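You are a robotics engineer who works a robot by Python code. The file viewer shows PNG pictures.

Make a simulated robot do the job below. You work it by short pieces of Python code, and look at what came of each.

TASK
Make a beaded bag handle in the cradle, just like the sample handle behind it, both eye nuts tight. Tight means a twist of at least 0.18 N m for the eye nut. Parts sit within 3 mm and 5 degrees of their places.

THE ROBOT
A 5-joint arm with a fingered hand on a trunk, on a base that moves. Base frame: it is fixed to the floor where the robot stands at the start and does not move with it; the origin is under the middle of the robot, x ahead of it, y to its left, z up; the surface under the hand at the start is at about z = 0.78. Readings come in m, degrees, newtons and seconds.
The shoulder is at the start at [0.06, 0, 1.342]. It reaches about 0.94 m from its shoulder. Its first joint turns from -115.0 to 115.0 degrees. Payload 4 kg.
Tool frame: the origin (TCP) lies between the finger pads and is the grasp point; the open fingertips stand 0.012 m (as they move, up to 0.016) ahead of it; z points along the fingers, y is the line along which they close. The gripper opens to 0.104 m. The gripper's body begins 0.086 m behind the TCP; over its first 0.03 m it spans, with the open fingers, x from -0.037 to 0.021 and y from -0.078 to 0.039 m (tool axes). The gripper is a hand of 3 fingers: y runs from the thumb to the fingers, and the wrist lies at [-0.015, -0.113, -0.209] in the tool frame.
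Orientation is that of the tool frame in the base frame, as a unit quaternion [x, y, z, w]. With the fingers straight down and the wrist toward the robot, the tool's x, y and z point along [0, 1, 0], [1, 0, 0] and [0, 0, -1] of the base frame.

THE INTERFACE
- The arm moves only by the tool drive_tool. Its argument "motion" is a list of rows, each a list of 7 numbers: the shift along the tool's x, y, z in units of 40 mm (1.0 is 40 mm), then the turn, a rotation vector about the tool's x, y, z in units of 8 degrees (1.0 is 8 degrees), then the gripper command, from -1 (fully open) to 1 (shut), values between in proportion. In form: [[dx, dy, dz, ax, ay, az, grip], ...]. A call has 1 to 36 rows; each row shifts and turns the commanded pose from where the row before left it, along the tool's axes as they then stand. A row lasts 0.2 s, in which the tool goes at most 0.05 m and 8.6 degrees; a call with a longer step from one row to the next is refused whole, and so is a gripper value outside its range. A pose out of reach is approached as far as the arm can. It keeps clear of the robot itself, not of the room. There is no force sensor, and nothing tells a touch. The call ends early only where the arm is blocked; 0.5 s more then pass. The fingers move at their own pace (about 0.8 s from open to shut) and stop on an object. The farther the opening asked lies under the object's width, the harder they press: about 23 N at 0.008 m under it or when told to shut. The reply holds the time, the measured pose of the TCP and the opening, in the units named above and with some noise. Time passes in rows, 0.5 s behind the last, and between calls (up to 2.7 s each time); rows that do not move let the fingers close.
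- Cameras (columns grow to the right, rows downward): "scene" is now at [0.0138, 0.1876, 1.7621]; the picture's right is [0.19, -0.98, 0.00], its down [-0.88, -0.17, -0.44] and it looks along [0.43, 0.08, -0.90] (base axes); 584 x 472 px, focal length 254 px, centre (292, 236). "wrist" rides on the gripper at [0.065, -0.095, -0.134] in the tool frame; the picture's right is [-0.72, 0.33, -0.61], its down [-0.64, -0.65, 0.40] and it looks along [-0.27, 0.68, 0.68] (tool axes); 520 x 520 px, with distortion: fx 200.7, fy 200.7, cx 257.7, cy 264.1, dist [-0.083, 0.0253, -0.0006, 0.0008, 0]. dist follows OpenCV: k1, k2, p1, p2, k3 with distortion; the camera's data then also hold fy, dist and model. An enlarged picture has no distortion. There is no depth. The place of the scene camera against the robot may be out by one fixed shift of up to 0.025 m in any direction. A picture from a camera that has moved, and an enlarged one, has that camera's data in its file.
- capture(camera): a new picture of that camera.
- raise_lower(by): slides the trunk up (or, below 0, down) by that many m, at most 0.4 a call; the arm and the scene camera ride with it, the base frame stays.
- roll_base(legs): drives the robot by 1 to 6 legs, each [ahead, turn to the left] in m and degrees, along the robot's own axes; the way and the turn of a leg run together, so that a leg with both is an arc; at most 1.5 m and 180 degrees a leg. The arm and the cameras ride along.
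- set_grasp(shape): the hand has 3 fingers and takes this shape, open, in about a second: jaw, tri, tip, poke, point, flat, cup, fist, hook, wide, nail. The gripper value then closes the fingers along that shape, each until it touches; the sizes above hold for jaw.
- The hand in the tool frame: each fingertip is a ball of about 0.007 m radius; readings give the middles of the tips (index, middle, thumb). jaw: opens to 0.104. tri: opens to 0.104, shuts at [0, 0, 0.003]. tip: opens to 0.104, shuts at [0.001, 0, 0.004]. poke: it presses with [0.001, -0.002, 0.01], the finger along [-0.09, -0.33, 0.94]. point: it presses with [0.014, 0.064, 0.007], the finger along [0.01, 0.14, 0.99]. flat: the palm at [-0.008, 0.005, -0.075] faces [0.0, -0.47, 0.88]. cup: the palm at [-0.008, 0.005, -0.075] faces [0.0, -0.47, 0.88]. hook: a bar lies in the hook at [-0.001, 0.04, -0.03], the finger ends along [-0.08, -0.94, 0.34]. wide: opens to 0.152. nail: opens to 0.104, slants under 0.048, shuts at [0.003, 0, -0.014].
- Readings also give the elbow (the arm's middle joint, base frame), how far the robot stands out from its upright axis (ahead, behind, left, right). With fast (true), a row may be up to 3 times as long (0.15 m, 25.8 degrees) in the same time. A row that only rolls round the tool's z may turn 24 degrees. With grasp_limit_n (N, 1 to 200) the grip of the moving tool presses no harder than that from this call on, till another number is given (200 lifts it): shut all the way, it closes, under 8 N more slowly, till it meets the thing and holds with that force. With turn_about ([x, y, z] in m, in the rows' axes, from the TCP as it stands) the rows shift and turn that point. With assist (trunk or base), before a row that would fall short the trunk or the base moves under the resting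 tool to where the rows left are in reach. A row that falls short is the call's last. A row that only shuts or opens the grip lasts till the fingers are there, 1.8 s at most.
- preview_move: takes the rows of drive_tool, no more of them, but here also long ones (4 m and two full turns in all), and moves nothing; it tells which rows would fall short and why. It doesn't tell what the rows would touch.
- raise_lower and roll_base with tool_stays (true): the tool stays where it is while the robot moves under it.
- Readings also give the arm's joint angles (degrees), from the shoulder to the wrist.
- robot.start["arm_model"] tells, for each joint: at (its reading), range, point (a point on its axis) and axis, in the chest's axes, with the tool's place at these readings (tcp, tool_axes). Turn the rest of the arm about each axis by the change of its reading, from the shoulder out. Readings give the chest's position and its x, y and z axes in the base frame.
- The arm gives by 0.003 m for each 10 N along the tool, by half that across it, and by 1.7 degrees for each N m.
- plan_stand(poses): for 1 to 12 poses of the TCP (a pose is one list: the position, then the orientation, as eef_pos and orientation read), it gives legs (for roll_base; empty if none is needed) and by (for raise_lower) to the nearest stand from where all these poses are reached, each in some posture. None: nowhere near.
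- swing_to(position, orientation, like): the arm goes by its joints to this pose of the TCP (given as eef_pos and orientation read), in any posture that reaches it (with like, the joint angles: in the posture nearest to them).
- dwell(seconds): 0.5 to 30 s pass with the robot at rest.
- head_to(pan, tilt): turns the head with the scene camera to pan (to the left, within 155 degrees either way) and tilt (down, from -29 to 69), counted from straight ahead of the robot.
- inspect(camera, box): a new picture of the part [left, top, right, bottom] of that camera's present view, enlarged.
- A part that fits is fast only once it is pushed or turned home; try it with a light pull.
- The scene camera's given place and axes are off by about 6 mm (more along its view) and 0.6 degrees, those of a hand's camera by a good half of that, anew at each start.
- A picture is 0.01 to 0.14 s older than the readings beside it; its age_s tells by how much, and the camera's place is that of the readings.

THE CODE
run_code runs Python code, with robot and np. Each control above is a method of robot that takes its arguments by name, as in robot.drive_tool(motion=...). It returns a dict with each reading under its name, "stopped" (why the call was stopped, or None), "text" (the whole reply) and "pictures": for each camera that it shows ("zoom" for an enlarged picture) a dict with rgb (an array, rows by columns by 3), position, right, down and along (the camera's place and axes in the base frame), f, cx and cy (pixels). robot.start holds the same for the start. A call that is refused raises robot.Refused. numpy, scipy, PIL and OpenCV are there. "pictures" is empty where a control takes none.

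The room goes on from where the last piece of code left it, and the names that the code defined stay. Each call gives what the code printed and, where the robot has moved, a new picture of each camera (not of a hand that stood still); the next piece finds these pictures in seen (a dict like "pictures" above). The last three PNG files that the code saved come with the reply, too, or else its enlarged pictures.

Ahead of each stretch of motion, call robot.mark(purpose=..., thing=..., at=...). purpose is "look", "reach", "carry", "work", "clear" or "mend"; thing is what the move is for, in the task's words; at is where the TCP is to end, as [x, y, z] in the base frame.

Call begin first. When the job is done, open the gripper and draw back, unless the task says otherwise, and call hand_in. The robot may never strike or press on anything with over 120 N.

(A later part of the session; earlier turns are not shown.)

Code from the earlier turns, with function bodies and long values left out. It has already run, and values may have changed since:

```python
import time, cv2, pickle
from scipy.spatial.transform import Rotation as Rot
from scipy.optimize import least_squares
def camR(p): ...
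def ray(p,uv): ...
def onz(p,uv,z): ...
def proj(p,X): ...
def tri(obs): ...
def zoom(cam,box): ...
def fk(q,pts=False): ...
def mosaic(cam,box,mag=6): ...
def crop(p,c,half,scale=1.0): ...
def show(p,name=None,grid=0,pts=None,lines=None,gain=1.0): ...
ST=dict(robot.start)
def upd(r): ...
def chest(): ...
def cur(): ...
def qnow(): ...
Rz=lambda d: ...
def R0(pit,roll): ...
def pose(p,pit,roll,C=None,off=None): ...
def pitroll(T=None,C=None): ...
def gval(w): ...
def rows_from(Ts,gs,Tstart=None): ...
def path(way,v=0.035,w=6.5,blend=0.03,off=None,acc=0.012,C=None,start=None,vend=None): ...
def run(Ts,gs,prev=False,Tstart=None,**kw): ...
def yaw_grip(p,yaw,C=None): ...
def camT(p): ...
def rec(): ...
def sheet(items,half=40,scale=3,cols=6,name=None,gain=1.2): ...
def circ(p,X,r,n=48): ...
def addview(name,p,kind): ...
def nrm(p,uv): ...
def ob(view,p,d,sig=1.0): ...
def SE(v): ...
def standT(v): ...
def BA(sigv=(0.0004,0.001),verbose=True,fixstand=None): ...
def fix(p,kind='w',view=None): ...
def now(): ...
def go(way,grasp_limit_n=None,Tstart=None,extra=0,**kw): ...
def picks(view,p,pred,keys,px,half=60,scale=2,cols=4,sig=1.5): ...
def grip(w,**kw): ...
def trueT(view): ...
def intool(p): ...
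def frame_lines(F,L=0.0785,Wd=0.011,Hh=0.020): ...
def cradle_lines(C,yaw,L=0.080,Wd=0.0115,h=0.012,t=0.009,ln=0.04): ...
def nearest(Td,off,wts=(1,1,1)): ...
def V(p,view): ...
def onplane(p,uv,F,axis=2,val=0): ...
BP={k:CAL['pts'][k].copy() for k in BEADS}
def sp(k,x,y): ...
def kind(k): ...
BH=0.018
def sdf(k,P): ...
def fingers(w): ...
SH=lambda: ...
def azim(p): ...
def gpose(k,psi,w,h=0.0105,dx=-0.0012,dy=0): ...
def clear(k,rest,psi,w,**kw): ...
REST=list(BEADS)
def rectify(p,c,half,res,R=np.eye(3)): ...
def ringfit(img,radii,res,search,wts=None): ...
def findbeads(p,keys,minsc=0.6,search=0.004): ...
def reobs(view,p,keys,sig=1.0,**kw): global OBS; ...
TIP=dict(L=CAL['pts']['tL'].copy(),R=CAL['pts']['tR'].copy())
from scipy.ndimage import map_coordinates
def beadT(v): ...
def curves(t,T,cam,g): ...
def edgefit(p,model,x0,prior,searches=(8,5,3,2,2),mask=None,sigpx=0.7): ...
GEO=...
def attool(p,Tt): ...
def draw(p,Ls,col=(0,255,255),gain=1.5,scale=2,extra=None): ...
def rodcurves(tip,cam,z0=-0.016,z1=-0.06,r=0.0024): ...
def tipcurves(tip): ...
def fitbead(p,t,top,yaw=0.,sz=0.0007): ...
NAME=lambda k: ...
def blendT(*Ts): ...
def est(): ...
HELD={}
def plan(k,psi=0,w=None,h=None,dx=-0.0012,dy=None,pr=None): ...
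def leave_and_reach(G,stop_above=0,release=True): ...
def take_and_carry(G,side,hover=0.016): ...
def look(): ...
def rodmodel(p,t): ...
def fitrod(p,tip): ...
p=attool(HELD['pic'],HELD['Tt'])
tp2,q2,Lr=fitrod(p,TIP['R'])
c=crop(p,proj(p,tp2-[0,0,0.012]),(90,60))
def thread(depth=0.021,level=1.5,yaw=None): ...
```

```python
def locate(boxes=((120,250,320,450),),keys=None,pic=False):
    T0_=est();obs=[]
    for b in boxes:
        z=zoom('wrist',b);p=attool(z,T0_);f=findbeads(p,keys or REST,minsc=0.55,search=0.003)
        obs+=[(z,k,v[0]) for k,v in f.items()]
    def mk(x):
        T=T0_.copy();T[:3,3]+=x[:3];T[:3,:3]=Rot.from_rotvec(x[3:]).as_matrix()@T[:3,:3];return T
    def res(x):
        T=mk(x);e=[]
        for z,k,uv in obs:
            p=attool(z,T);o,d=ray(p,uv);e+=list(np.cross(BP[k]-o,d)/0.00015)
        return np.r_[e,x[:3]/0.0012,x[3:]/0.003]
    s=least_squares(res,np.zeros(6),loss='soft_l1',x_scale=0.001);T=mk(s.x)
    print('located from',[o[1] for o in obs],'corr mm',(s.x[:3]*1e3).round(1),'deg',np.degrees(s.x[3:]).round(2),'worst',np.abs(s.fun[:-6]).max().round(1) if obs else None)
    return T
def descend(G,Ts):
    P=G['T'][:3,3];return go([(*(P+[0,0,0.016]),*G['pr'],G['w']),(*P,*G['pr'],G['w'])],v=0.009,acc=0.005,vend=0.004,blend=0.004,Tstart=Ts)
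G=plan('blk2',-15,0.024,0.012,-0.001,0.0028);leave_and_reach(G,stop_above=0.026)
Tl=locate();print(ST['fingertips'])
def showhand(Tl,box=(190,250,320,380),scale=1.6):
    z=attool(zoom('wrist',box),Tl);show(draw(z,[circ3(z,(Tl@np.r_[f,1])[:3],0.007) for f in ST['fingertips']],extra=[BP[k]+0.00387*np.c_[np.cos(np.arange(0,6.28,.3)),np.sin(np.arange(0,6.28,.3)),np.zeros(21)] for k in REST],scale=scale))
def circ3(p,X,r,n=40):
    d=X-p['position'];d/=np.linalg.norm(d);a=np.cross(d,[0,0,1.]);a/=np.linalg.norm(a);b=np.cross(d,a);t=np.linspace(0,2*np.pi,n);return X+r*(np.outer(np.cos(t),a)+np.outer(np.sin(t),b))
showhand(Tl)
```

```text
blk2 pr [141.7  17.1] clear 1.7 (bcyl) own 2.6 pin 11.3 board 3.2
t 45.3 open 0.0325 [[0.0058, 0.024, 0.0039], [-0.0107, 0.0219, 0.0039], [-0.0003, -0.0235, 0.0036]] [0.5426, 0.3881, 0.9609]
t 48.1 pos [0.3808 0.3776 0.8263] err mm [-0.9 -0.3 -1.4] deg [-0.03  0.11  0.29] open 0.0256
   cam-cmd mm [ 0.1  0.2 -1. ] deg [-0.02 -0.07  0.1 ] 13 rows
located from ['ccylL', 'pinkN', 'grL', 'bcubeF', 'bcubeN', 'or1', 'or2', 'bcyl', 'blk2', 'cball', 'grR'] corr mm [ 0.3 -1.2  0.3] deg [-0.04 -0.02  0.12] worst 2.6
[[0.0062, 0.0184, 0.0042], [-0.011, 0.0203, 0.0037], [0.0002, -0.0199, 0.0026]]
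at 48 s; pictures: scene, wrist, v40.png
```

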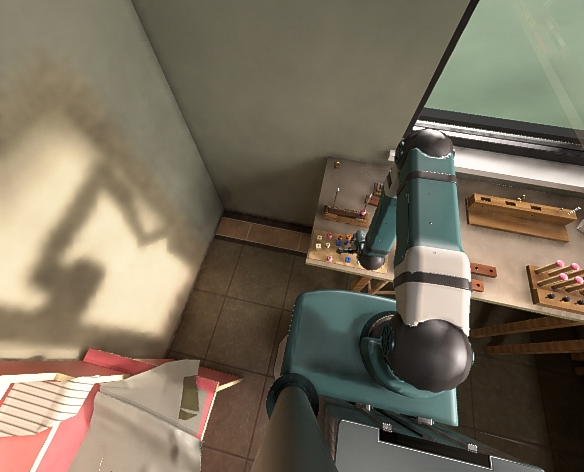

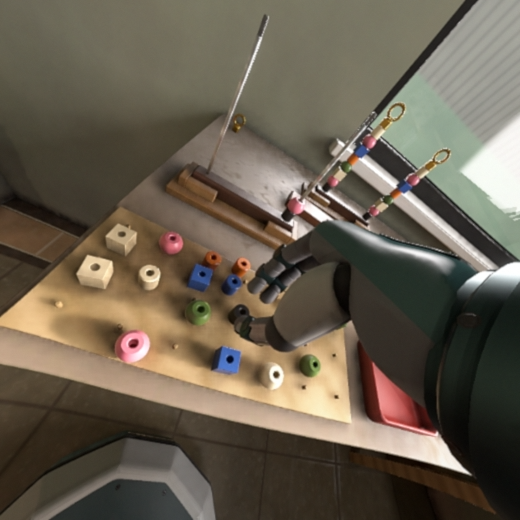

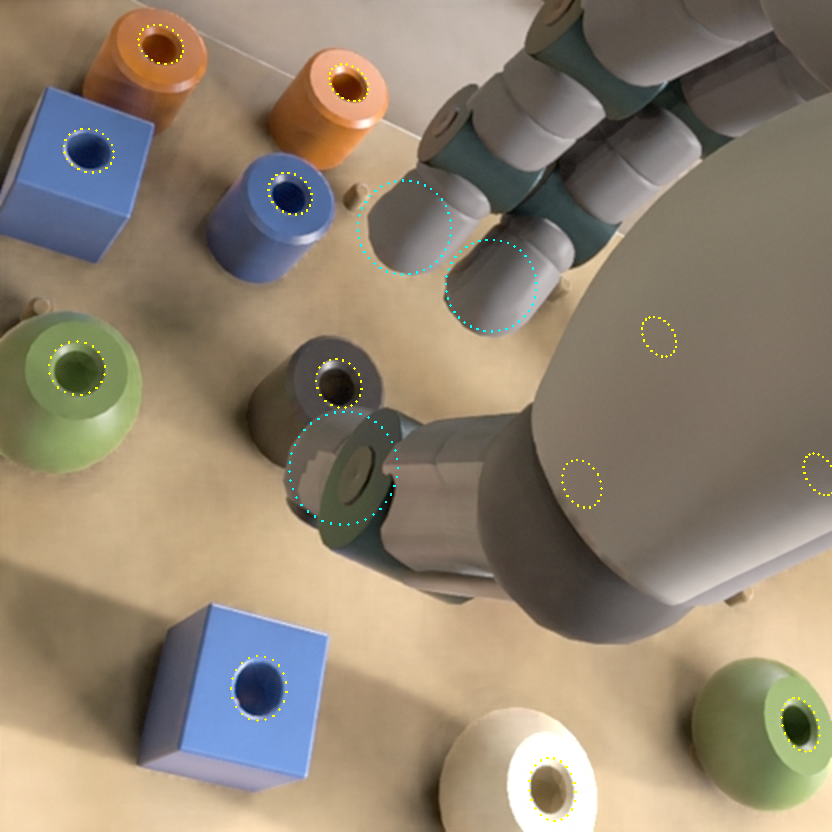

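```python
descend(G,Tl);take_and_carry(G,'L')
```

```text
t 49.3 pos [0.38   0.3777 0.8009] err mm [-1.7 -0.2 -0.8] deg [-0.03  0.11  0.29] open 0.0256
   cam-cmd mm [-1.1  0.8  0.5] deg [-0.06  0.02  0.13] 5 rows
t 50.4 open 0.0099 [[0.0061, 0.0142, 0.0047], [-0.0107, 0.0082, 0.0041], [0.0, -0.0158, 0.0033]] [0.3804, 0.3775, 0.8012]
t 53.4 pos [0.5139 0.5107 1.0002] err mm [ 0.   1.  -0.9] deg [ 0.17  0.15 -0.24] open 0.0069
   cam-cmd mm [ 0.9 -0.4 -1.3] deg [ 0.15  0.06 -0.22] 13 rows
[[0.0072, 0.0121, 0.005], [-0.0117, 0.0068, 0.004], [-0.0001, -0.0127, 0.0029]]
fit 0.74 top-pred [-1.   0.3 -0.9] tilt,yaw [2.9 2.  0. ] bottom in tool [-1.8  1.5 16.7] | rod 0.69 [-2.5  1.4  0. ]
at 53 s; pictures: scene, wrist, v41.png
```

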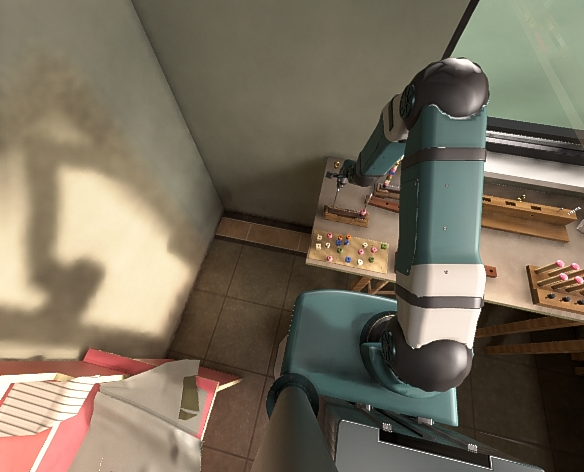

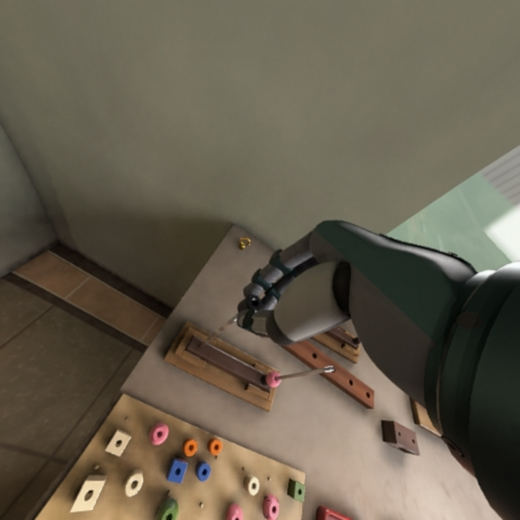

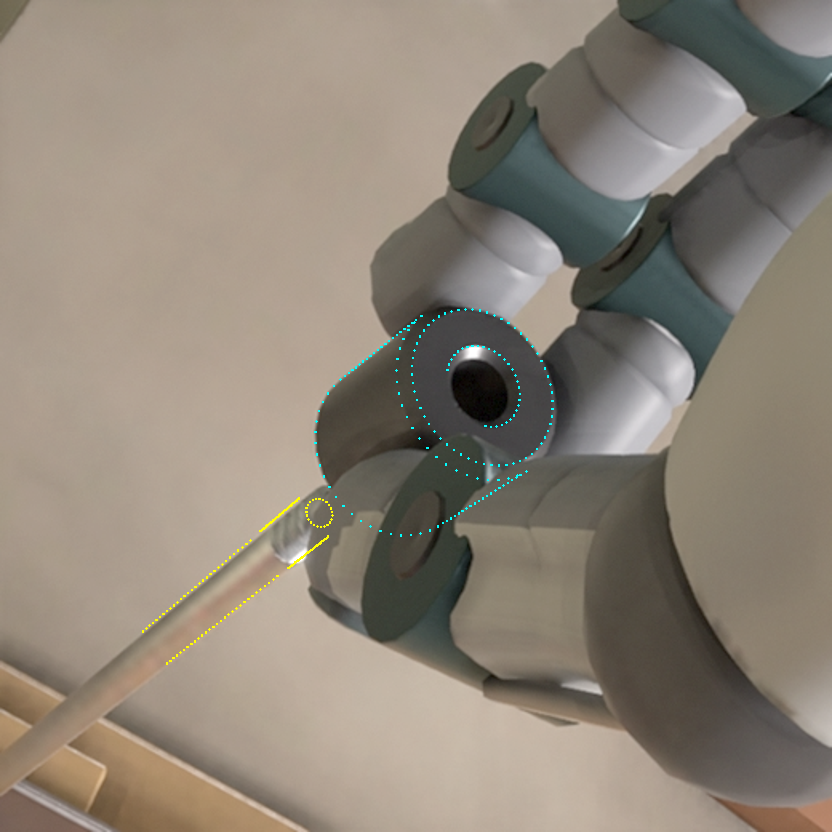

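```python
def ringarc(p,t,z,r=0.00245):
    d=(t-p['position'])*[1,1,0];d/=np.linalg.norm(d);e=np.array([-d[1],d[0],0]);a=np.pi+np.linspace(-1.25,1.25,16)
    return t+[0,0,z]+r*(np.outer(np.cos(a),d)+np.outer(np.sin(a),e))
c=crop(p,proj(p,tp2-[0,0,0.012]),(60,40));A_=draw(c,[ringarc(p,tp2,z) for z in(-0.012,-0.014)],extra=Lr,scale=7,gain=1.2)
pl=attool(HELD['pic'],HELD['Tt']);c=crop(pl,proj(pl,TIP['L']-[0,0,0.012]),(60,40));B_=draw(c,[ringarc(pl,TIP['L'],z) for z in(-0.012,-0.014)],extra=rodmodel(pl,TIP['L']),scale=7,gain=1.2)
show(np.vstack([A_,B_]),grid=50)
```

```text
at 53 s; pictures: v42.png
```

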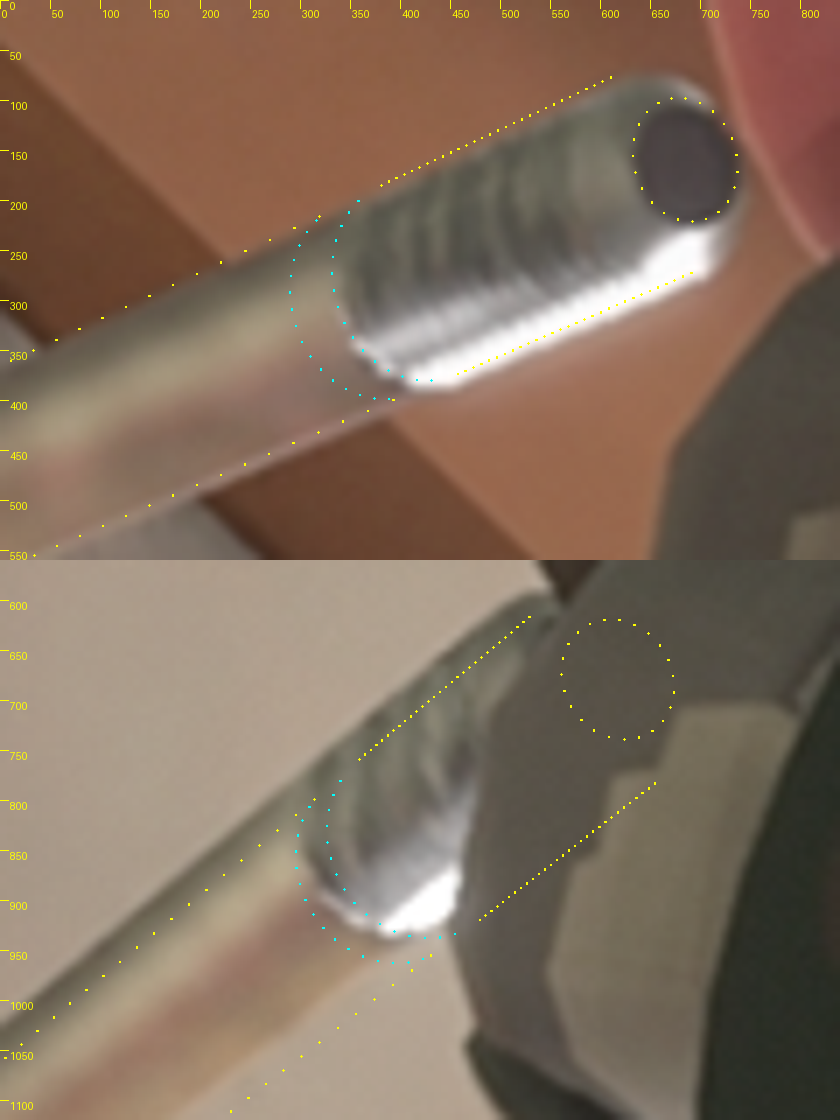

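```python
def rodmodel(p,t):
    d=(t-p['position'])*[1,1,0];d/=np.linalg.norm(d);e=np.array([-d[1],d[0],0]);b=np.linspace(0,2*np.pi,24)
    cir=lambda r,z,a:t+[0,0,z]+r*(np.outer(np.cos(a),d)+np.outer(np.sin(a),e))
    return rodcurves(t,p['position'],-0.014,-0.04,0.00242)+[cir(0.00145,0,b),ringarc(p,t,-0.0118)]+rodcurves(t,p['position'],-0.0015,-0.011,0.00245)
def fitrod(p,tip,occ=()):
    a=cv2.GaussianBlur(np.log(p['rgb'].astype(np.float32)+20),(0,0),0.8);gx=cv2.Sobel(a,cv2.CV_32F,1,0)/8;gy=cv2.Sobel(a,cv2.CV_32F,0,1)/8
    cs=[proj(p,c) for c in rodmodel(p,tip)];W=np.concatenate([np.full(len(c),w) for c,w in zip(cs,(1.,1,3,4,0.7,0.7))]);Tn=np.vstack([np.gradient(c,axis=0) for c in cs]);Tn/=np.linalg.norm(Tn,axis=1)[:,None];N=np.c_[-Tn[:,1],Tn[:,0]]
    M=np.vstack(rodmodel(p,tip));dv=M-p['position'];dv/=np.linalg.norm(dv,axis=1)[:,None]
    for c,r_ in occ: W[np.linalg.norm(np.cross(c-p['position'],dv),axis=1)<r_]=0
    g=np.arange(-0.0025,0.00251,0.0001);D=np.array([(x,y,0) for x in g for y in g])
    P=proj(p,(M[None]+D[:,None]).reshape(-1,3))-0.5;NN=np.tile(N,(len(D),1));v=0
    for c in range(3):
        v=v+(map_coordinates(gx[...,c],P.T[::-1],order=1)*NN[:,0]+map_coordinates(gy[...,c],P.T[::-1],order=1)*NN[:,1])**2
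    s=(np.tanh(np.sqrt(v)/0.05).reshape(len(D),-1)*W).sum(1)/W.sum()-0.012*(np.linalg.norm(D,axis=1)/0.001)**2
    i=s.argmax();return tip+D[i],s[i],[(M+D[i])[W>0]]
def look(zw=None):
    zw=zw or zoom('wrist',[205,262,291,348]);Tt=est();p=attool(zw,Tt);t=HELD['t'];tp=TIP[HELD['side']]
    Rb=Tt[:3,:3]@HELD['R'];top=(Tt@np.r_[HELD['BOT'],1])[:3]+Rb@[0,0,BH]-[0,0,0.0007]
    yaw=np.degrees(np.arctan2(Tt[1,1],Tt[0,1])) if t=='cube' else 0
    x,q_,Ls=fitbead(p,t,top,yaw);B=beadT(x);bot=(B@[0,0,-BH,1])[:3]
    occ=[((Tt@np.r_[np.array(ST['fingertips'][2])+[0,-0.001,0],1])[:3],0.0092),((B@[0,0,-BH/2,1])[:3],0.0135)]
    tp2,q2,Lr=fitrod(p,tp,occ)
    print('fit',round(q_,2),'top-pred',((x[:3]-top)*1e3).round(1),'tilt,yaw',np.degrees(x[3:]).round(1),'bottom in tool',((np.linalg.inv(Tt)@np.r_[bot,1])[:3]*1e3).round(1),'| rod',round(q2,2),((tp2-tp)*1e3).round(1))
    HELD.update(Tt=Tt,B=B,tip=tp2,pic=zw,q=(q_,q2));c=crop(p,proj(p,bot-[0,0,0.004]),(170,130));show(draw(c,Ls,extra=Lr,gain=1.4,scale=2.4))
look(HELD['pic'])
if np.linalg.norm(HELD['tip']-TIP['L'])<0.0016: print(thread())
```

```text
fit 0.73 top-pred [-0.9  0.3 -0.4] tilt,yaw [2.9 2.  0. ] bottom in tool [-1.9  1.6 16.9] | rod 0.94 [-0.2  0.9  0. ]
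tilt 3.5 pr [141.8  17.2] -> [141.1  11.7]
t 55.3 pos [0.5137 0.5097 0.9645] err mm [-0.9 -0.3 -0.7] deg [-0.08  0.32 -0.02] open 0.0069
   cam-cmd mm [-0.6  0.9 -1.6] deg [ 0.09  0.28 -0.05] 8 rows
after: fit 0.69 moved mm [-0.3  0.   0.4] deg [-0.7 -0.3  0. ] yaw 4.6
True
at 55 s; pictures: scene, wrist, v43.png, v44.png
```

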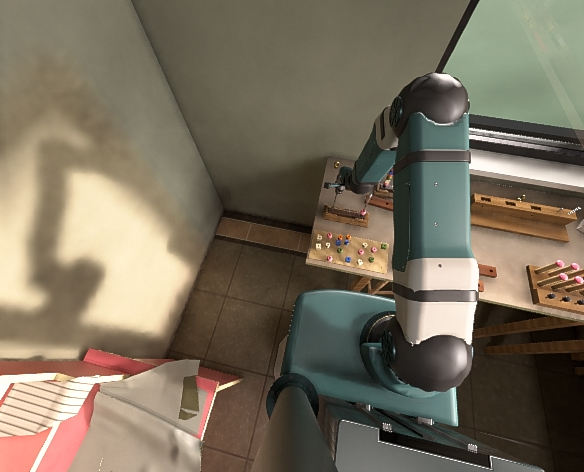

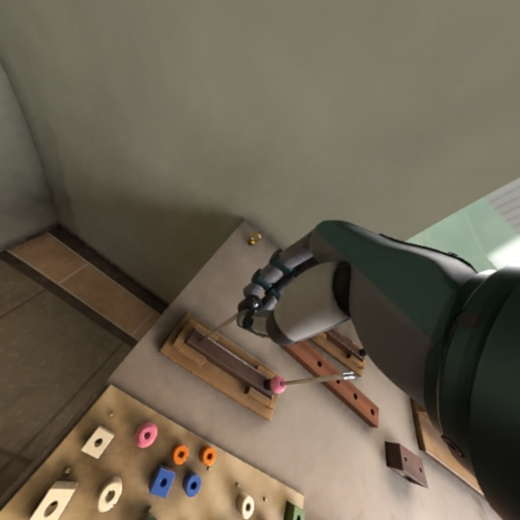

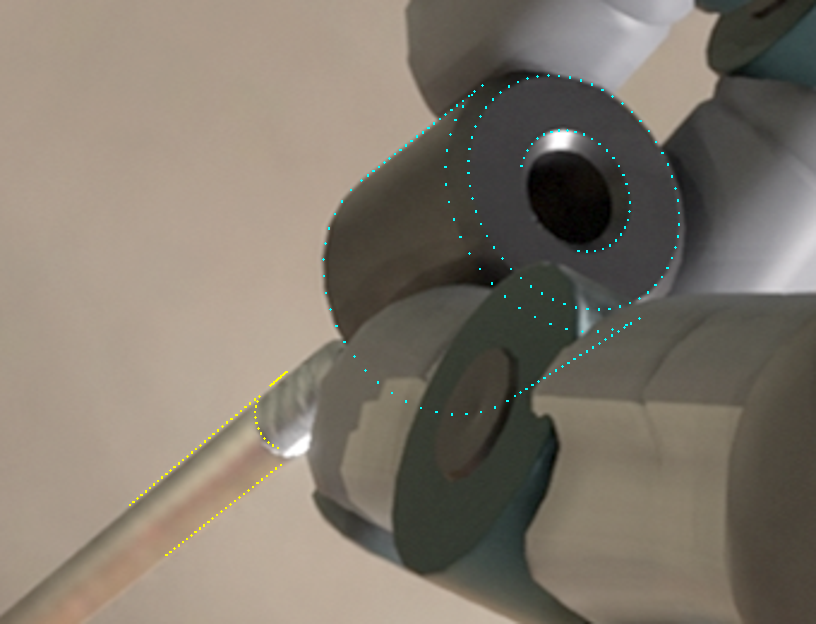

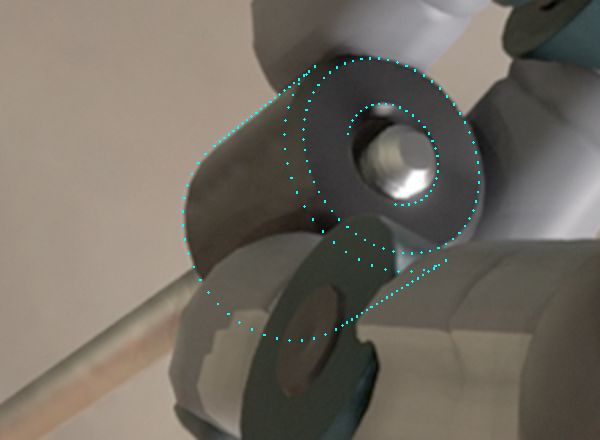

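```python
_path=path
def path(way,**kw):
    Ts,gs,Y=_path(way,**kw)
    assert all(pose(y[:3],y[3],y[4],kw.get('C'),kw.get('off'))[2] for y in Y),'out of reach'
    return Ts,gs,Y
def auto():
    q1,q2=HELD['q'];tilt=np.degrees(np.arccos(HELD['B'][2,2]))
    if q1>0.55 and q2>0.8 and tilt<9 and np.linalg.norm(HELD['tip']-TIP[HELD['side']])<0.002: print('threaded:',thread())
    else: print('waiting for a check')
G=plan('pinkN',-4,h=0.0105);leave_and_reach(G);take_and_carry(G,'L');auto()
```

```text
pinkN pr [142.9   4.5] clear 19.4 (ccylL) own 3.3 pin 2.4 board 3.0
t 56.5 open 0.0261 [[0.0059, 0.0197, 0.0039], [-0.0106, 0.0209, 0.0038], [-0.0002, -0.0207, 0.0036]] [0.5135, 0.5097, 0.9644]
t 59.8 pos [0.3094 0.4347 0.7992] err mm [-0.9 -1.7 -1. ] deg [-0.04  0.01  0.06] open 0.029
   cam-cmd mm [ 0.7 -1.  -0.6] deg [0.06 0.05 0.11] 15 rows
t 60.9 open 0.0148 [[0.0058, 0.015, 0.0047], [-0.0111, 0.0091, 0.0042], [-0.0001, -0.0187, 0.003]] [0.3095, 0.4347, 0.7996]
t 64.0 pos [0.5128 0.5103 0.9977] err mm [-1.6  0.2 -1.8] deg [-0.23  0.06  0.3 ] open 0.0117
   cam-cmd mm [-1.2 -0.5 -0.7] deg [-0.1   0.    0.38] 13 rows
[[0.0061, 0.0138, 0.0054], [-0.0105, 0.0099, 0.0035], [0.0005, -0.0166, 0.003]]
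fit 0.88 top-pred [-2.1  2.  -1. ] tilt,yaw [-1.3  1.  -0. ] bottom in tool [ 0.6  0.4 16. ] | rod 0.88 [-0.4  1.9  0. ]
tilt 1.7 pr [143.    4.3] -> [141.5   5.6]
t 65.8 pos [0.5154 0.5092 0.9645] err mm [-0.7 -0.9  0.3] deg [ 0.05  0.09 -0.14] open 0.0117
   cam-cmd mm [ 1.5 -0.2  0.8] deg [ 0.2  -0.02 -0.09] 7 rows
after: fit 0.86 moved mm [ 0.1  0.  -0.2] deg [-0.5 -0.4 -0. ] yaw -1.2
threaded: True
at 66 s; pictures: scene, wrist, v45.png, v46.png
```

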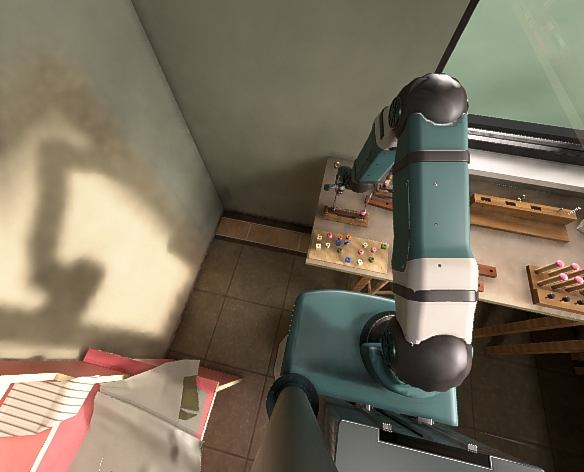

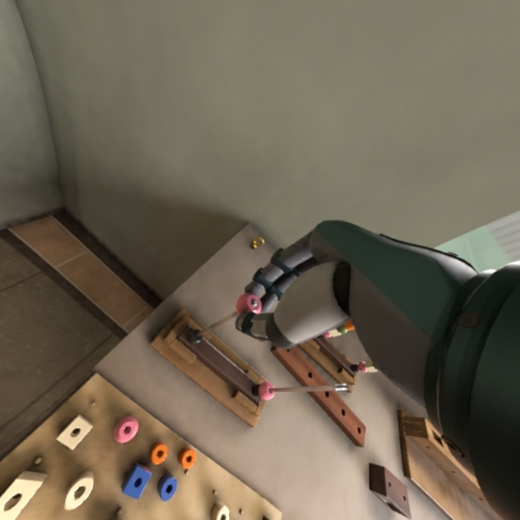

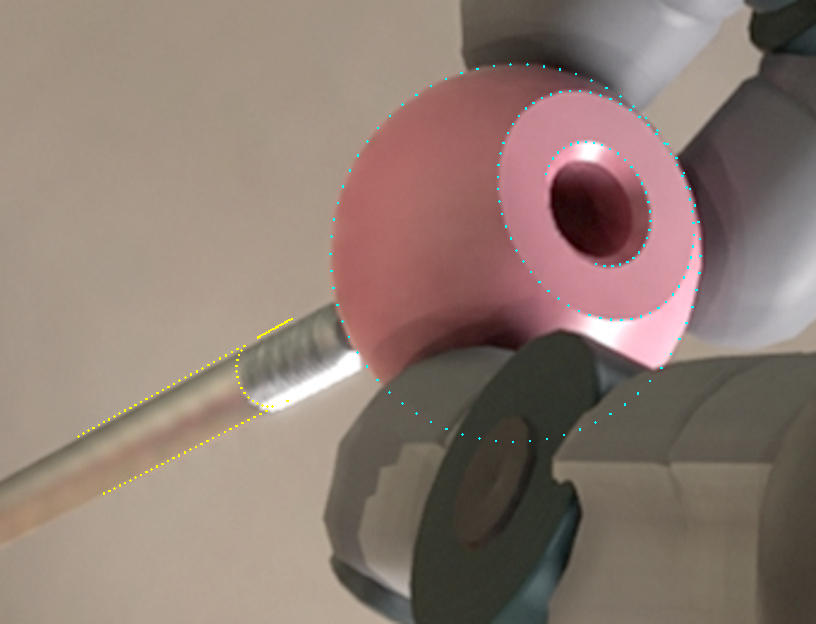

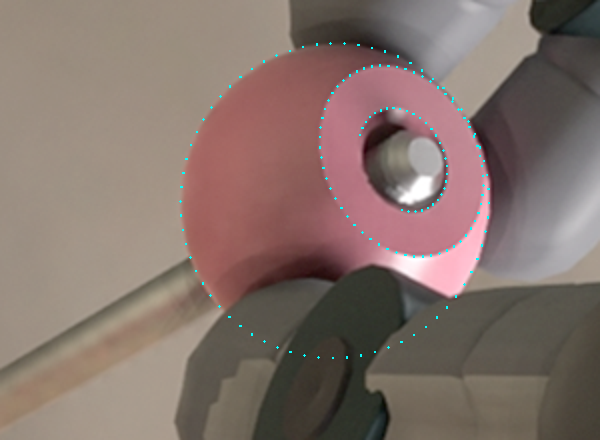

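```python
for w_,dy_,h_ in((0.025,-0.001,0.013),(0.026,-0.002,0.013),(0.026,-0.002,0.012),(0.027,-0.0025,0.0125)): print(plan('ccubeF',-12.5,w_,h_,-0.0012,dy_)['info'])
G=plan('ccubeF',-12.5,0.025,0.0125,-0.0012,-0.0015);leave_and_reach(G,stop_above=0.024)
Tl=locate();print(ST['fingertips']);showhand(Tl,(200,255,300,355))
```

```text
ccubeF pr [142.1  14.4] clear 1.0 (ccubeN) own 2.5 pin 3.3 board 4.5
ccubeF pr [142.1  14.4] clear 1.5 (ccubeN) own 2.0 pin 3.2 board 4.5
ccubeF pr [142.1  14.4] clear 1.1 (ccubeN) own 2.0 pin 2.3 board 3.5
ccubeF pr [142.1  14.4] clear 1.3 (ccubeN) own 2.0 pin 2.8 board 4.0
ccubeF pr [142.1  14.4] clear 1.3 (ccubeN) own 2.0 pin 2.8 board 4.0
t 66.9 open 0.0316 [[0.0065, 0.0239, 0.0034], [-0.0104, 0.0228, 0.004], [0.0003, -0.0239, 0.0028]] [0.5153, 0.5093, 0.9645]
t 69.8 pos [0.3773 0.5095 0.8235] err mm [-0.9  0.4 -2.7] deg [-0.04  0.11  0.04] open 0.0264
   cam-cmd mm [-0.6 -0.  -1.4] deg [ 0.06  0.09 -0.04] 13 rows
located from ['ccubeN', 'ccubeF', 'ccylL', 'grL', 'bcubeF', 'or1'] corr mm [ 0.6 -1.3 -0.5] deg [-0.08 -0.09 -0.07] worst 3.3
[[0.0057, 0.0194, 0.0042], [-0.0113, 0.0196, 0.0036], [0.0002, -0.0196, 0.0034]]
at 70 s; pictures: scene, wrist, v47.png
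```

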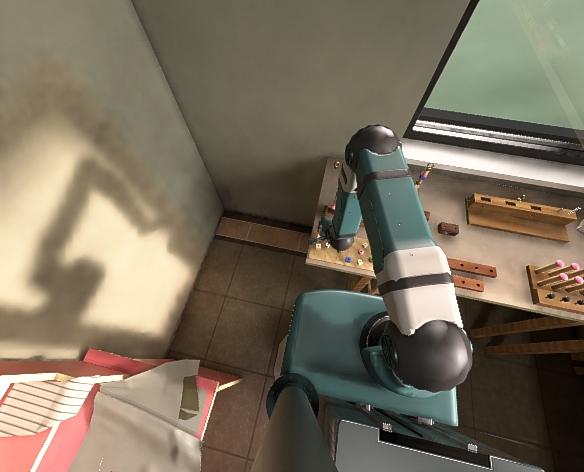

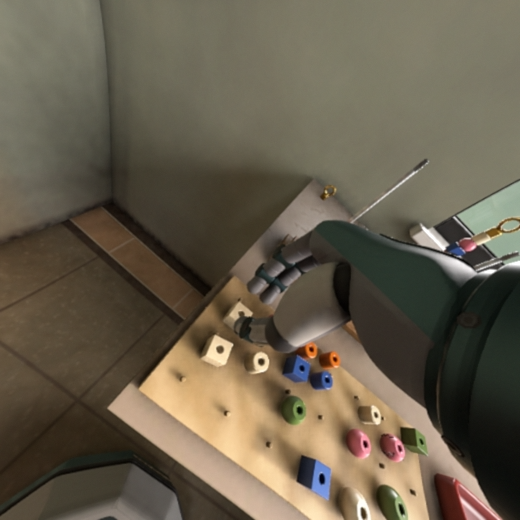

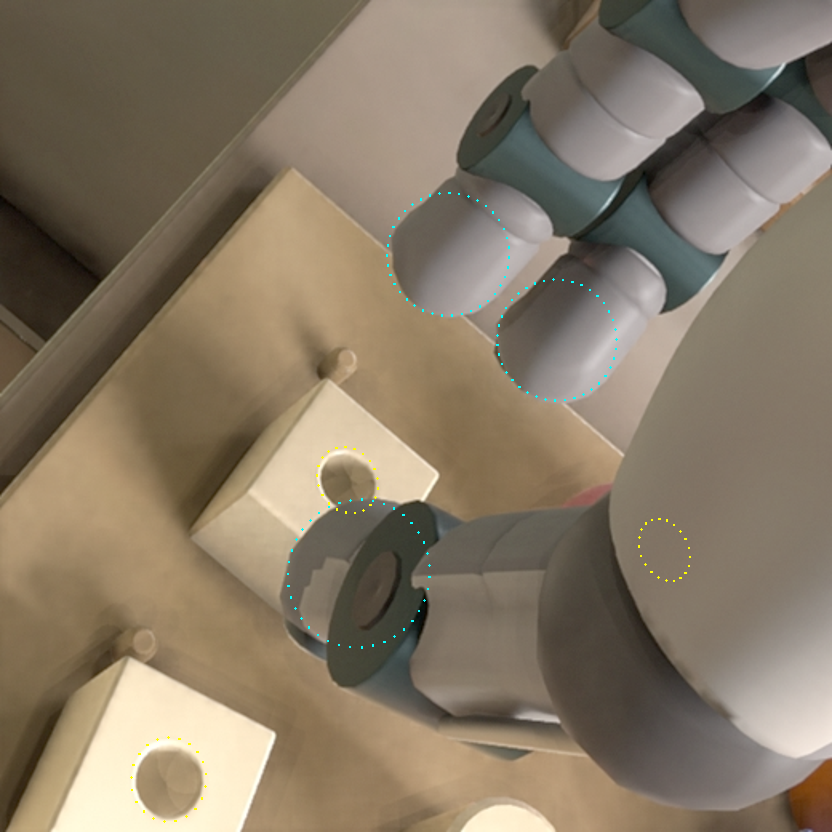

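```python
G=plan('ccubeF',-12.5,0.025,0.0125,-0.0012,-0.0021);descend(G,Tl);take_and_carry(G,'L')
```

```text
t 71.1 pos [0.3778 0.5096 0.8019] err mm [-1.   0.3 -0.3] deg [0.12 0.14 0.05] open 0.0264
   cam-cmd mm [ 0.7  1.6 -0.1] deg [ 0.15  0.07 -0.07] 5 rows
t 72.6 open 0.0173 [[0.0055, 0.0163, 0.0031], [-0.011, 0.0125, 0.0036], [0.0013, -0.0139, 0.0024]] [0.3774, 0.5093, 0.8017]
t 75.5 pos [0.5154 0.5117 1.0014] err mm [-3.1  0.6 -0.2] deg [ 0.12  0.14 -0.01] open 0.0168
   cam-cmd mm [-0.7  1.9 -0. ] deg [ 0.18  0.07 -0.  ] 12 rows
[[0.0055, 0.0163, 0.0031], [-0.0122, 0.0128, 0.0033], [-0.0003, -0.0146, 0.0031]]
fit 0.69 top-pred [ 4.5  0.  -0.4] tilt,yaw [1.8 0.7 4.8] bottom in tool [-3.8  2.2 17. ] | rod 0.88 [0.7 1.3 0. ]
at 75 s; pictures: scene, wrist, v48.png
```

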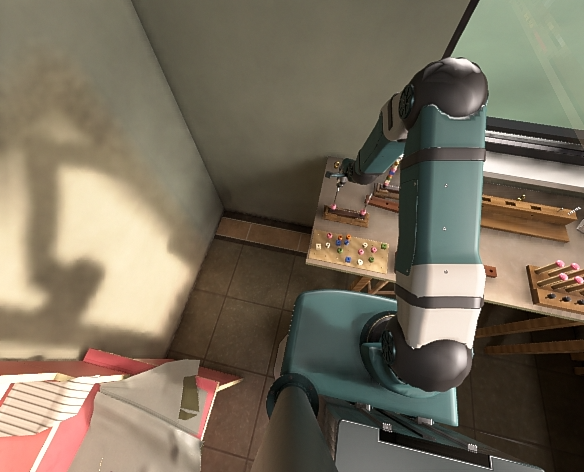

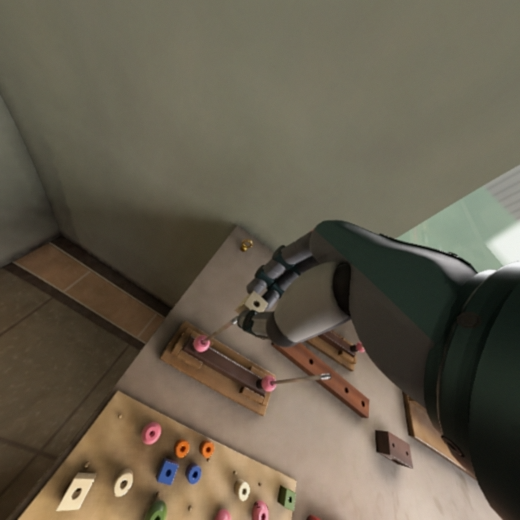

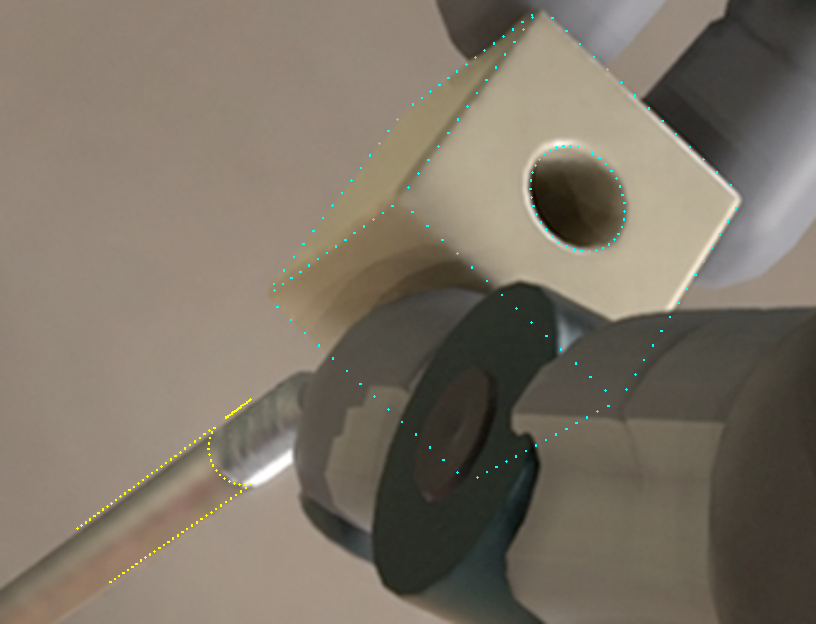

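```python
def thread(depth=0.021,level=1.5,maxtilt=2.0):
    Tt,B,tip=HELD['Tt'],HELD['B'],HELD['tip'];t=HELD['t']
    Bt=np.linalg.inv(Tt)@B;off=(Bt@[0,0,-BH,1])[:3];pr=pitroll(Tt);RB=lambda v:pose(tip,v[0],v[1],off=off)[0][:3,:3]@Bt[:3,:3]
    tilt=np.degrees(np.arccos(B[2,2]));yerr=lambda R:(np.degrees(np.arctan2(R[1,0],R[0,0]))-14.1+45)%90-45
    if t=='cube':
        for wy in (1,0.8,0.6,0.45,0.3,0.2,0.1,0):
            pr=least_squares(lambda v:np.r_[np.degrees(RB(v)[:2,2]),wy*yerr(RB(v))],pitroll(Tt)).x
            if np.degrees(np.arccos(min(1,RB(pr)[2,2])))<=maxtilt: break
    elif tilt>level: pr=least_squares(lambda v:RB(v)[:2,2],pr).x
    print('tilt',tilt.round(1),'pr',pitroll(Tt).round(1),'->',pr.round(1),'tilt',np.degrees(np.arccos(min(1,RB(pr)[2,2]))).round(1),'yaw err',yerr(RB(pr)).round(1))
    sh=RB(pr)[:,2]*[1,1,0]*0.009
    r=go([(*(tip+[0,0,0.006]),*pr,0),(*(tip-[0,0,0.004]),*pr,0),(*(tip-sh-[0,0,depth]),*pr,0)],off=off,v=0.0065,w=2.5,acc=0.004,blend=0.003,Tstart=Tt)
    zw=zoom('wrist',[205,262,291,348]);T2=est();p=attool(zw,T2);B2=T2@Bt
    x0=np.r_[B2[:3,3],np.arctan2(-B2[1,2],B2[2,2]),np.arctan2(B2[0,2],B2[2,2]),np.arctan2(B2[1,0],B2[0,0])]
    model=lambda x:curves(t,beadT(x),p['position'],GEO[t]);x,q_=edgefit(p,model,x0,lambda x:np.r_[(x[:3]-x0[:3])/0.002,(x[3:]-x0[3:])/0.2],searches=(5,3,2))
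    mv=np.linalg.norm(x[:3]-x0[:3]);print('after: fit',round(q_,2),'moved mm',((x[:3]-x0[:3])*1e3).round(1),'deg',np.degrees(x[3:]-x0[3:]).round(1),'yaw',np.degrees(x[5]).round(1))
    c=crop(p,proj(p,B2[:3,3]-[0,0,0.014]),(150,110));show(draw(c,model(x0),gain=1.5,scale=2))
    return q_>0.45 and mv<0.0016
print(thread())
```

```text
tilt 1.9 pr [142.1  14.5] -> [142.3   8.2] tilt 1.9 yaw err -3.8
t 77.7 pos [0.5127 0.5124 0.9647] err mm [-1.8  0.1 -0.8] deg [-0.05 -0.02  0.14] open 0.0171
   cam-cmd mm [-1.  -1.1  0.1] deg [ 0.09 -0.05 -0.03] 9 rows
after: fit 0.7 moved mm [0.1 0.1 0.1] deg [ 0.1  0.6 -0.4] yaw 9.9
True
at 78 s; pictures: scene, wrist, v49.png
```

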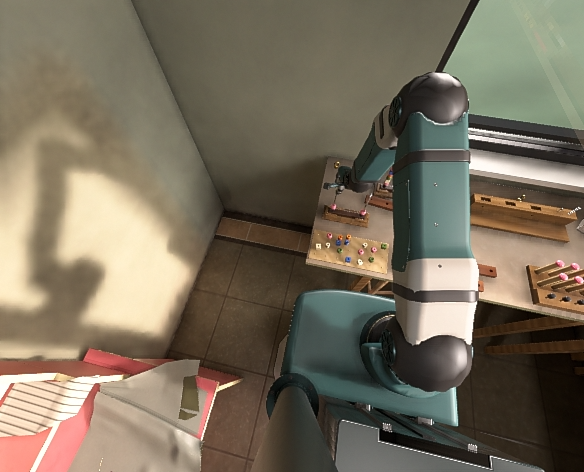

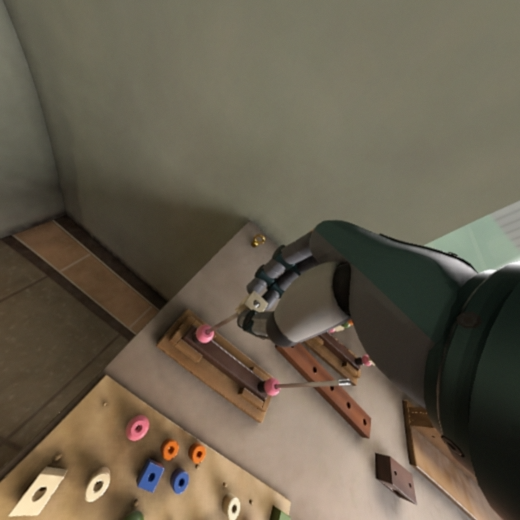

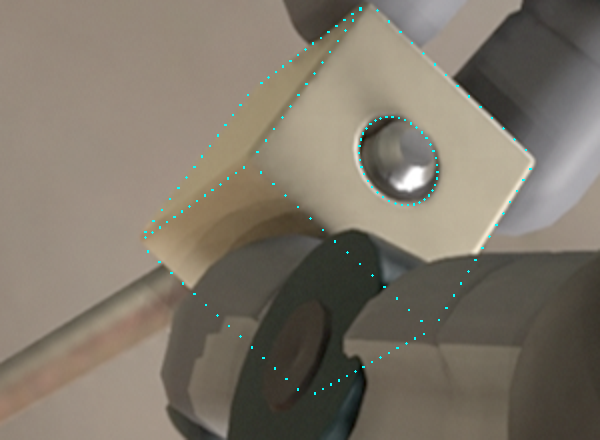

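```python
G=plan('ccubeN',4,0.028,0.012,-0.0012,0.0015);leave_and_reach(G,stop_above=0.024)
Tl=locate(boxes=((150,280,350,480),))
def cubeonrod(Tl,side,level,half=44):
    base=np.r_[TIP[side][:2],0.815+0.018*level];w=attool(robot.capture(camera='wrist')['pictures']['wrist'],Tl);u=proj(w,base-[0,0,0.009])
    u=np.clip(u,half,520-half);z=attool(zoom('wrist',[u[0]-half,u[1]-half,u[0]+half,u[1]+half]),Tl);best=None
    model=lambda x:curves('cube',beadT(x),z['position'],GEO['cube'])
    for y0 in range(-30,60,10):
        x0=np.r_[base,0,0,np.radians(y0)];x,q_=edgefit(z,model,x0,lambda x:np.r_[(x[:3]-x0[:3])/0.0012,x[3:5]/0.01,(x[5]-x0[5])/0.2],searches=(6,3,2))
        if best is None or q_>best[1]: best=(x,q_)
    x,q_=best;print('cube',side,level,'fit',round(q_,2),'off',((x[:3]-base)*1e3).round(1),'yaw',np.degrees(x[5]).round(1))
    show(draw(crop(z,proj(z,base-[0,0,0.015]),130),model(x),scale=2.2,gain=1.3))
cubeonrod(Tl,'L',3)
```

```text
ccubeN pr [142.9  -4.5] clear 22.2 (ccylL) own 1.6 pin 2.5 board 4.7
t 78.9 open 0.0277 [[0.0063, 0.0214, 0.0044], [-0.0108, 0.0212, 0.004], [-0.0003, -0.0214, 0.0035]] [0.5126, 0.5123, 0.9646]
t 81.8 pos [0.3384 0.4982 0.8235] err mm [-0.1  0.9 -2. ] deg [-0.04  0.2   0.13] open 0.0278
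   cam-cmd mm [0.8 1.6 0.1] deg [0.07 0.13 0.04] 13 rows
located from ['ccubeN', 'grL', 'bcubeF', 'bcubeN', 'or1', 'or2', 'bcyl', 'pinkM', 'ccylR'] corr mm [-0.9 -1.9  0.4] deg [ 0.05 -0.07  0.  ] worst 3.1
cube L 3 fit 0.11 off [-0.  -0.4 -0.1] yaw -2.7
at 82 s; pictures: scene, wrist, v50.png
```

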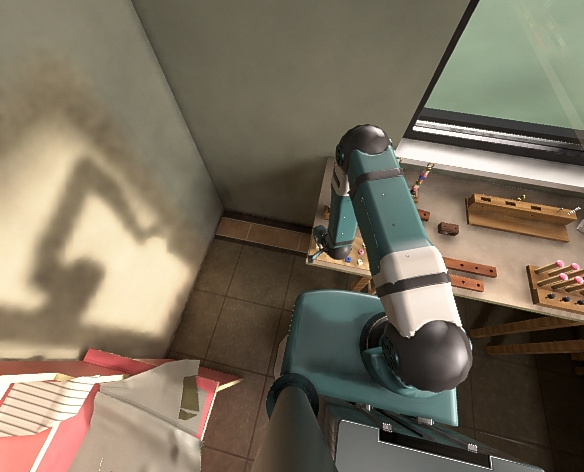

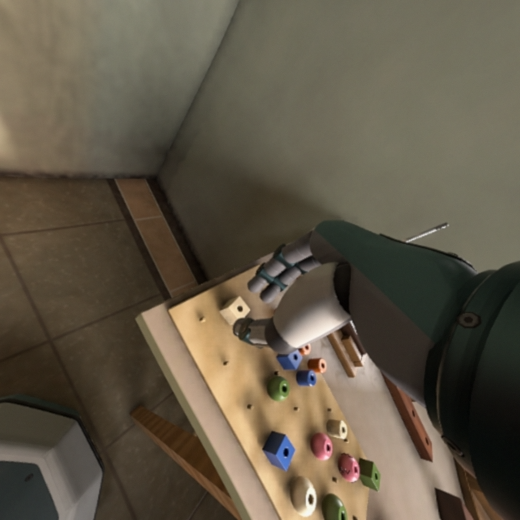

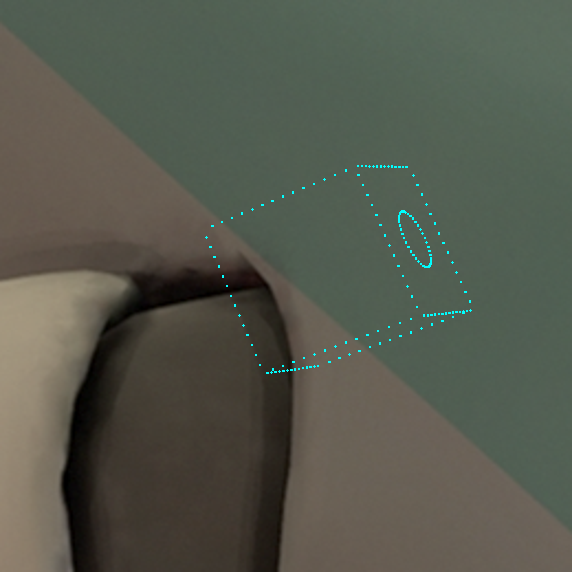

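```python
G=plan('ccubeN',4,0.028,0.012,-0.0008,0.0005);print(G['info']);descend(G,Tl);take_and_carry(G,'R');cubeonrod(HELD['Tt'],'L',3)
```

```text
ccubeN pr [142.9  -4.5] clear 22.5 (ccylL) own 2.6 pin 2.6 board 4.7
t 83.2 pos [0.3398 0.4984 0.7992] err mm [ 0.3  0.8 -2.4] deg [-0.04  0.2   0.19] open 0.0278
   cam-cmd mm [ 0.3  0.6 -0.1] deg [-0.03  0.25  0.04] 5 rows
t 84.7 open 0.0152 [[0.0052, 0.0167, 0.0036], [-0.0113, 0.013, 0.0037], [0.0002, -0.0151, 0.0026]] [0.34, 0.4987, 0.7996]
t 87.7 pos [0.5443 0.391  0.9998] err mm [-1.8  0.7 -0.9] deg [-0.12  0.25  0.28] open 0.0153
   cam-cmd mm [ 0.2  1.5 -0.3] deg [0.02 0.07 0.15] 13 rows
[[0.006, 0.0162, 0.0045], [-0.0104, 0.0114, 0.0035], [0.0011, -0.0156, 0.0037]]
fit 0.65 top-pred [1.1 0.4 0.3] tilt,yaw [2.  0.1 6.7] bottom in tool [ 0.4  1.9 16. ] | rod 0.94 [0.  1.1 0. ]
cube L 3 fit 0.8 off [0.5 1.3 0.8] yaw -1.9
at 88 s; pictures: scene, wrist, v51.png, v52.png
```

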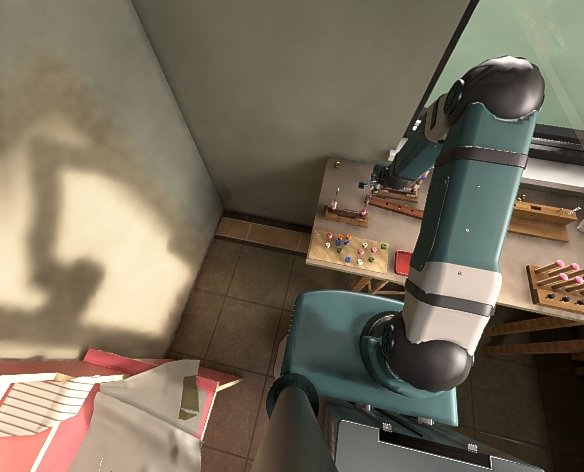

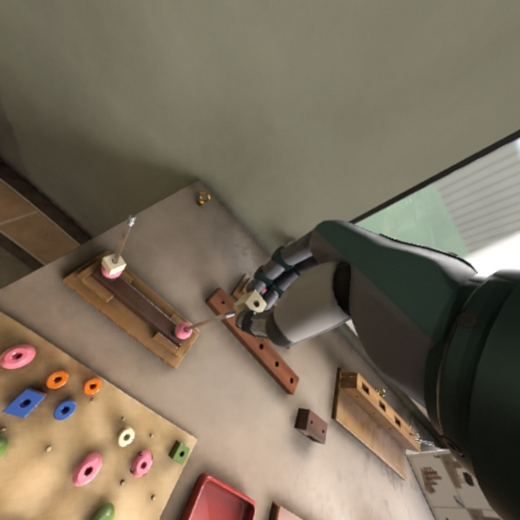

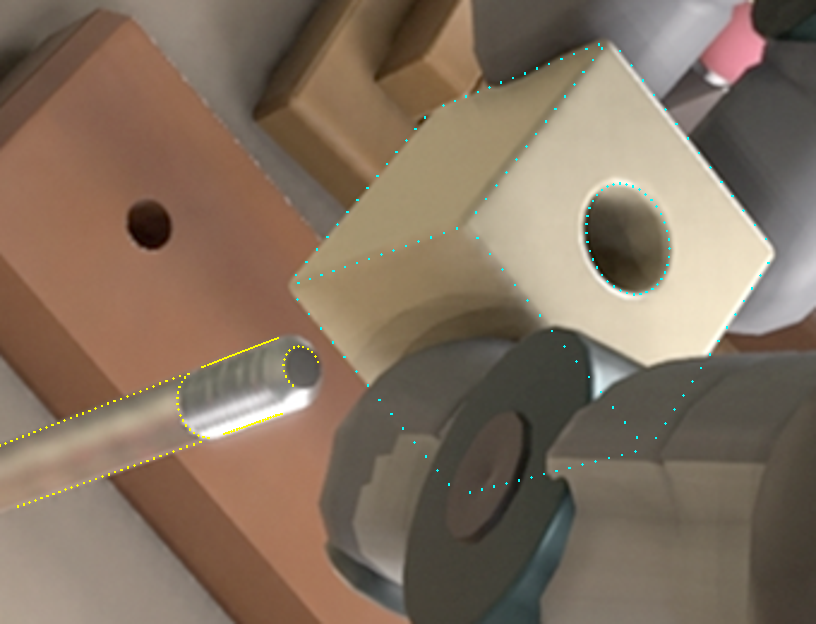

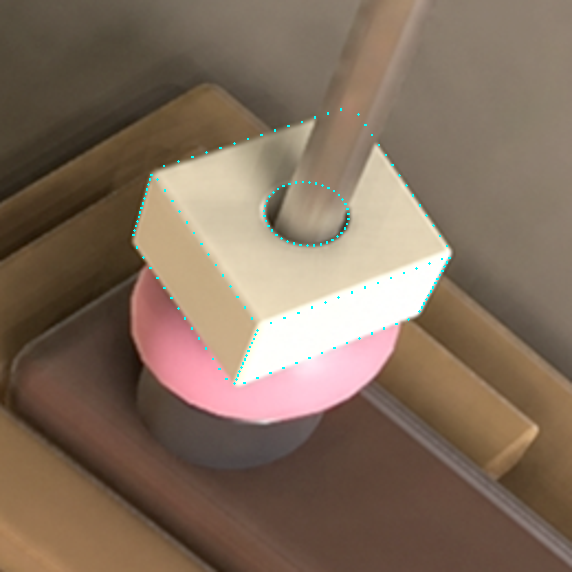

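```python
print(thread())
```

```text
tilt 2.0 pr [143.   -4.5] -> [143.3 -10.8] tilt 1.8 yaw err -1.9
t 89.8 pos [0.5443 0.3915 0.9625] err mm [-0.6  0.5 -1.6] deg [ 0.15  0.31 -0.11] open 0.0153
   cam-cmd mm [2.2 0.3 0.2] deg [ 0.21  0.1  -0.16] 9 rows
after: fit 0.67 moved mm [-0.2 -0.3  0.3] deg [ 0.9 -0.2  0.1] yaw 12.2
True
at 90 s; pictures: scene, wrist, v53.png
```

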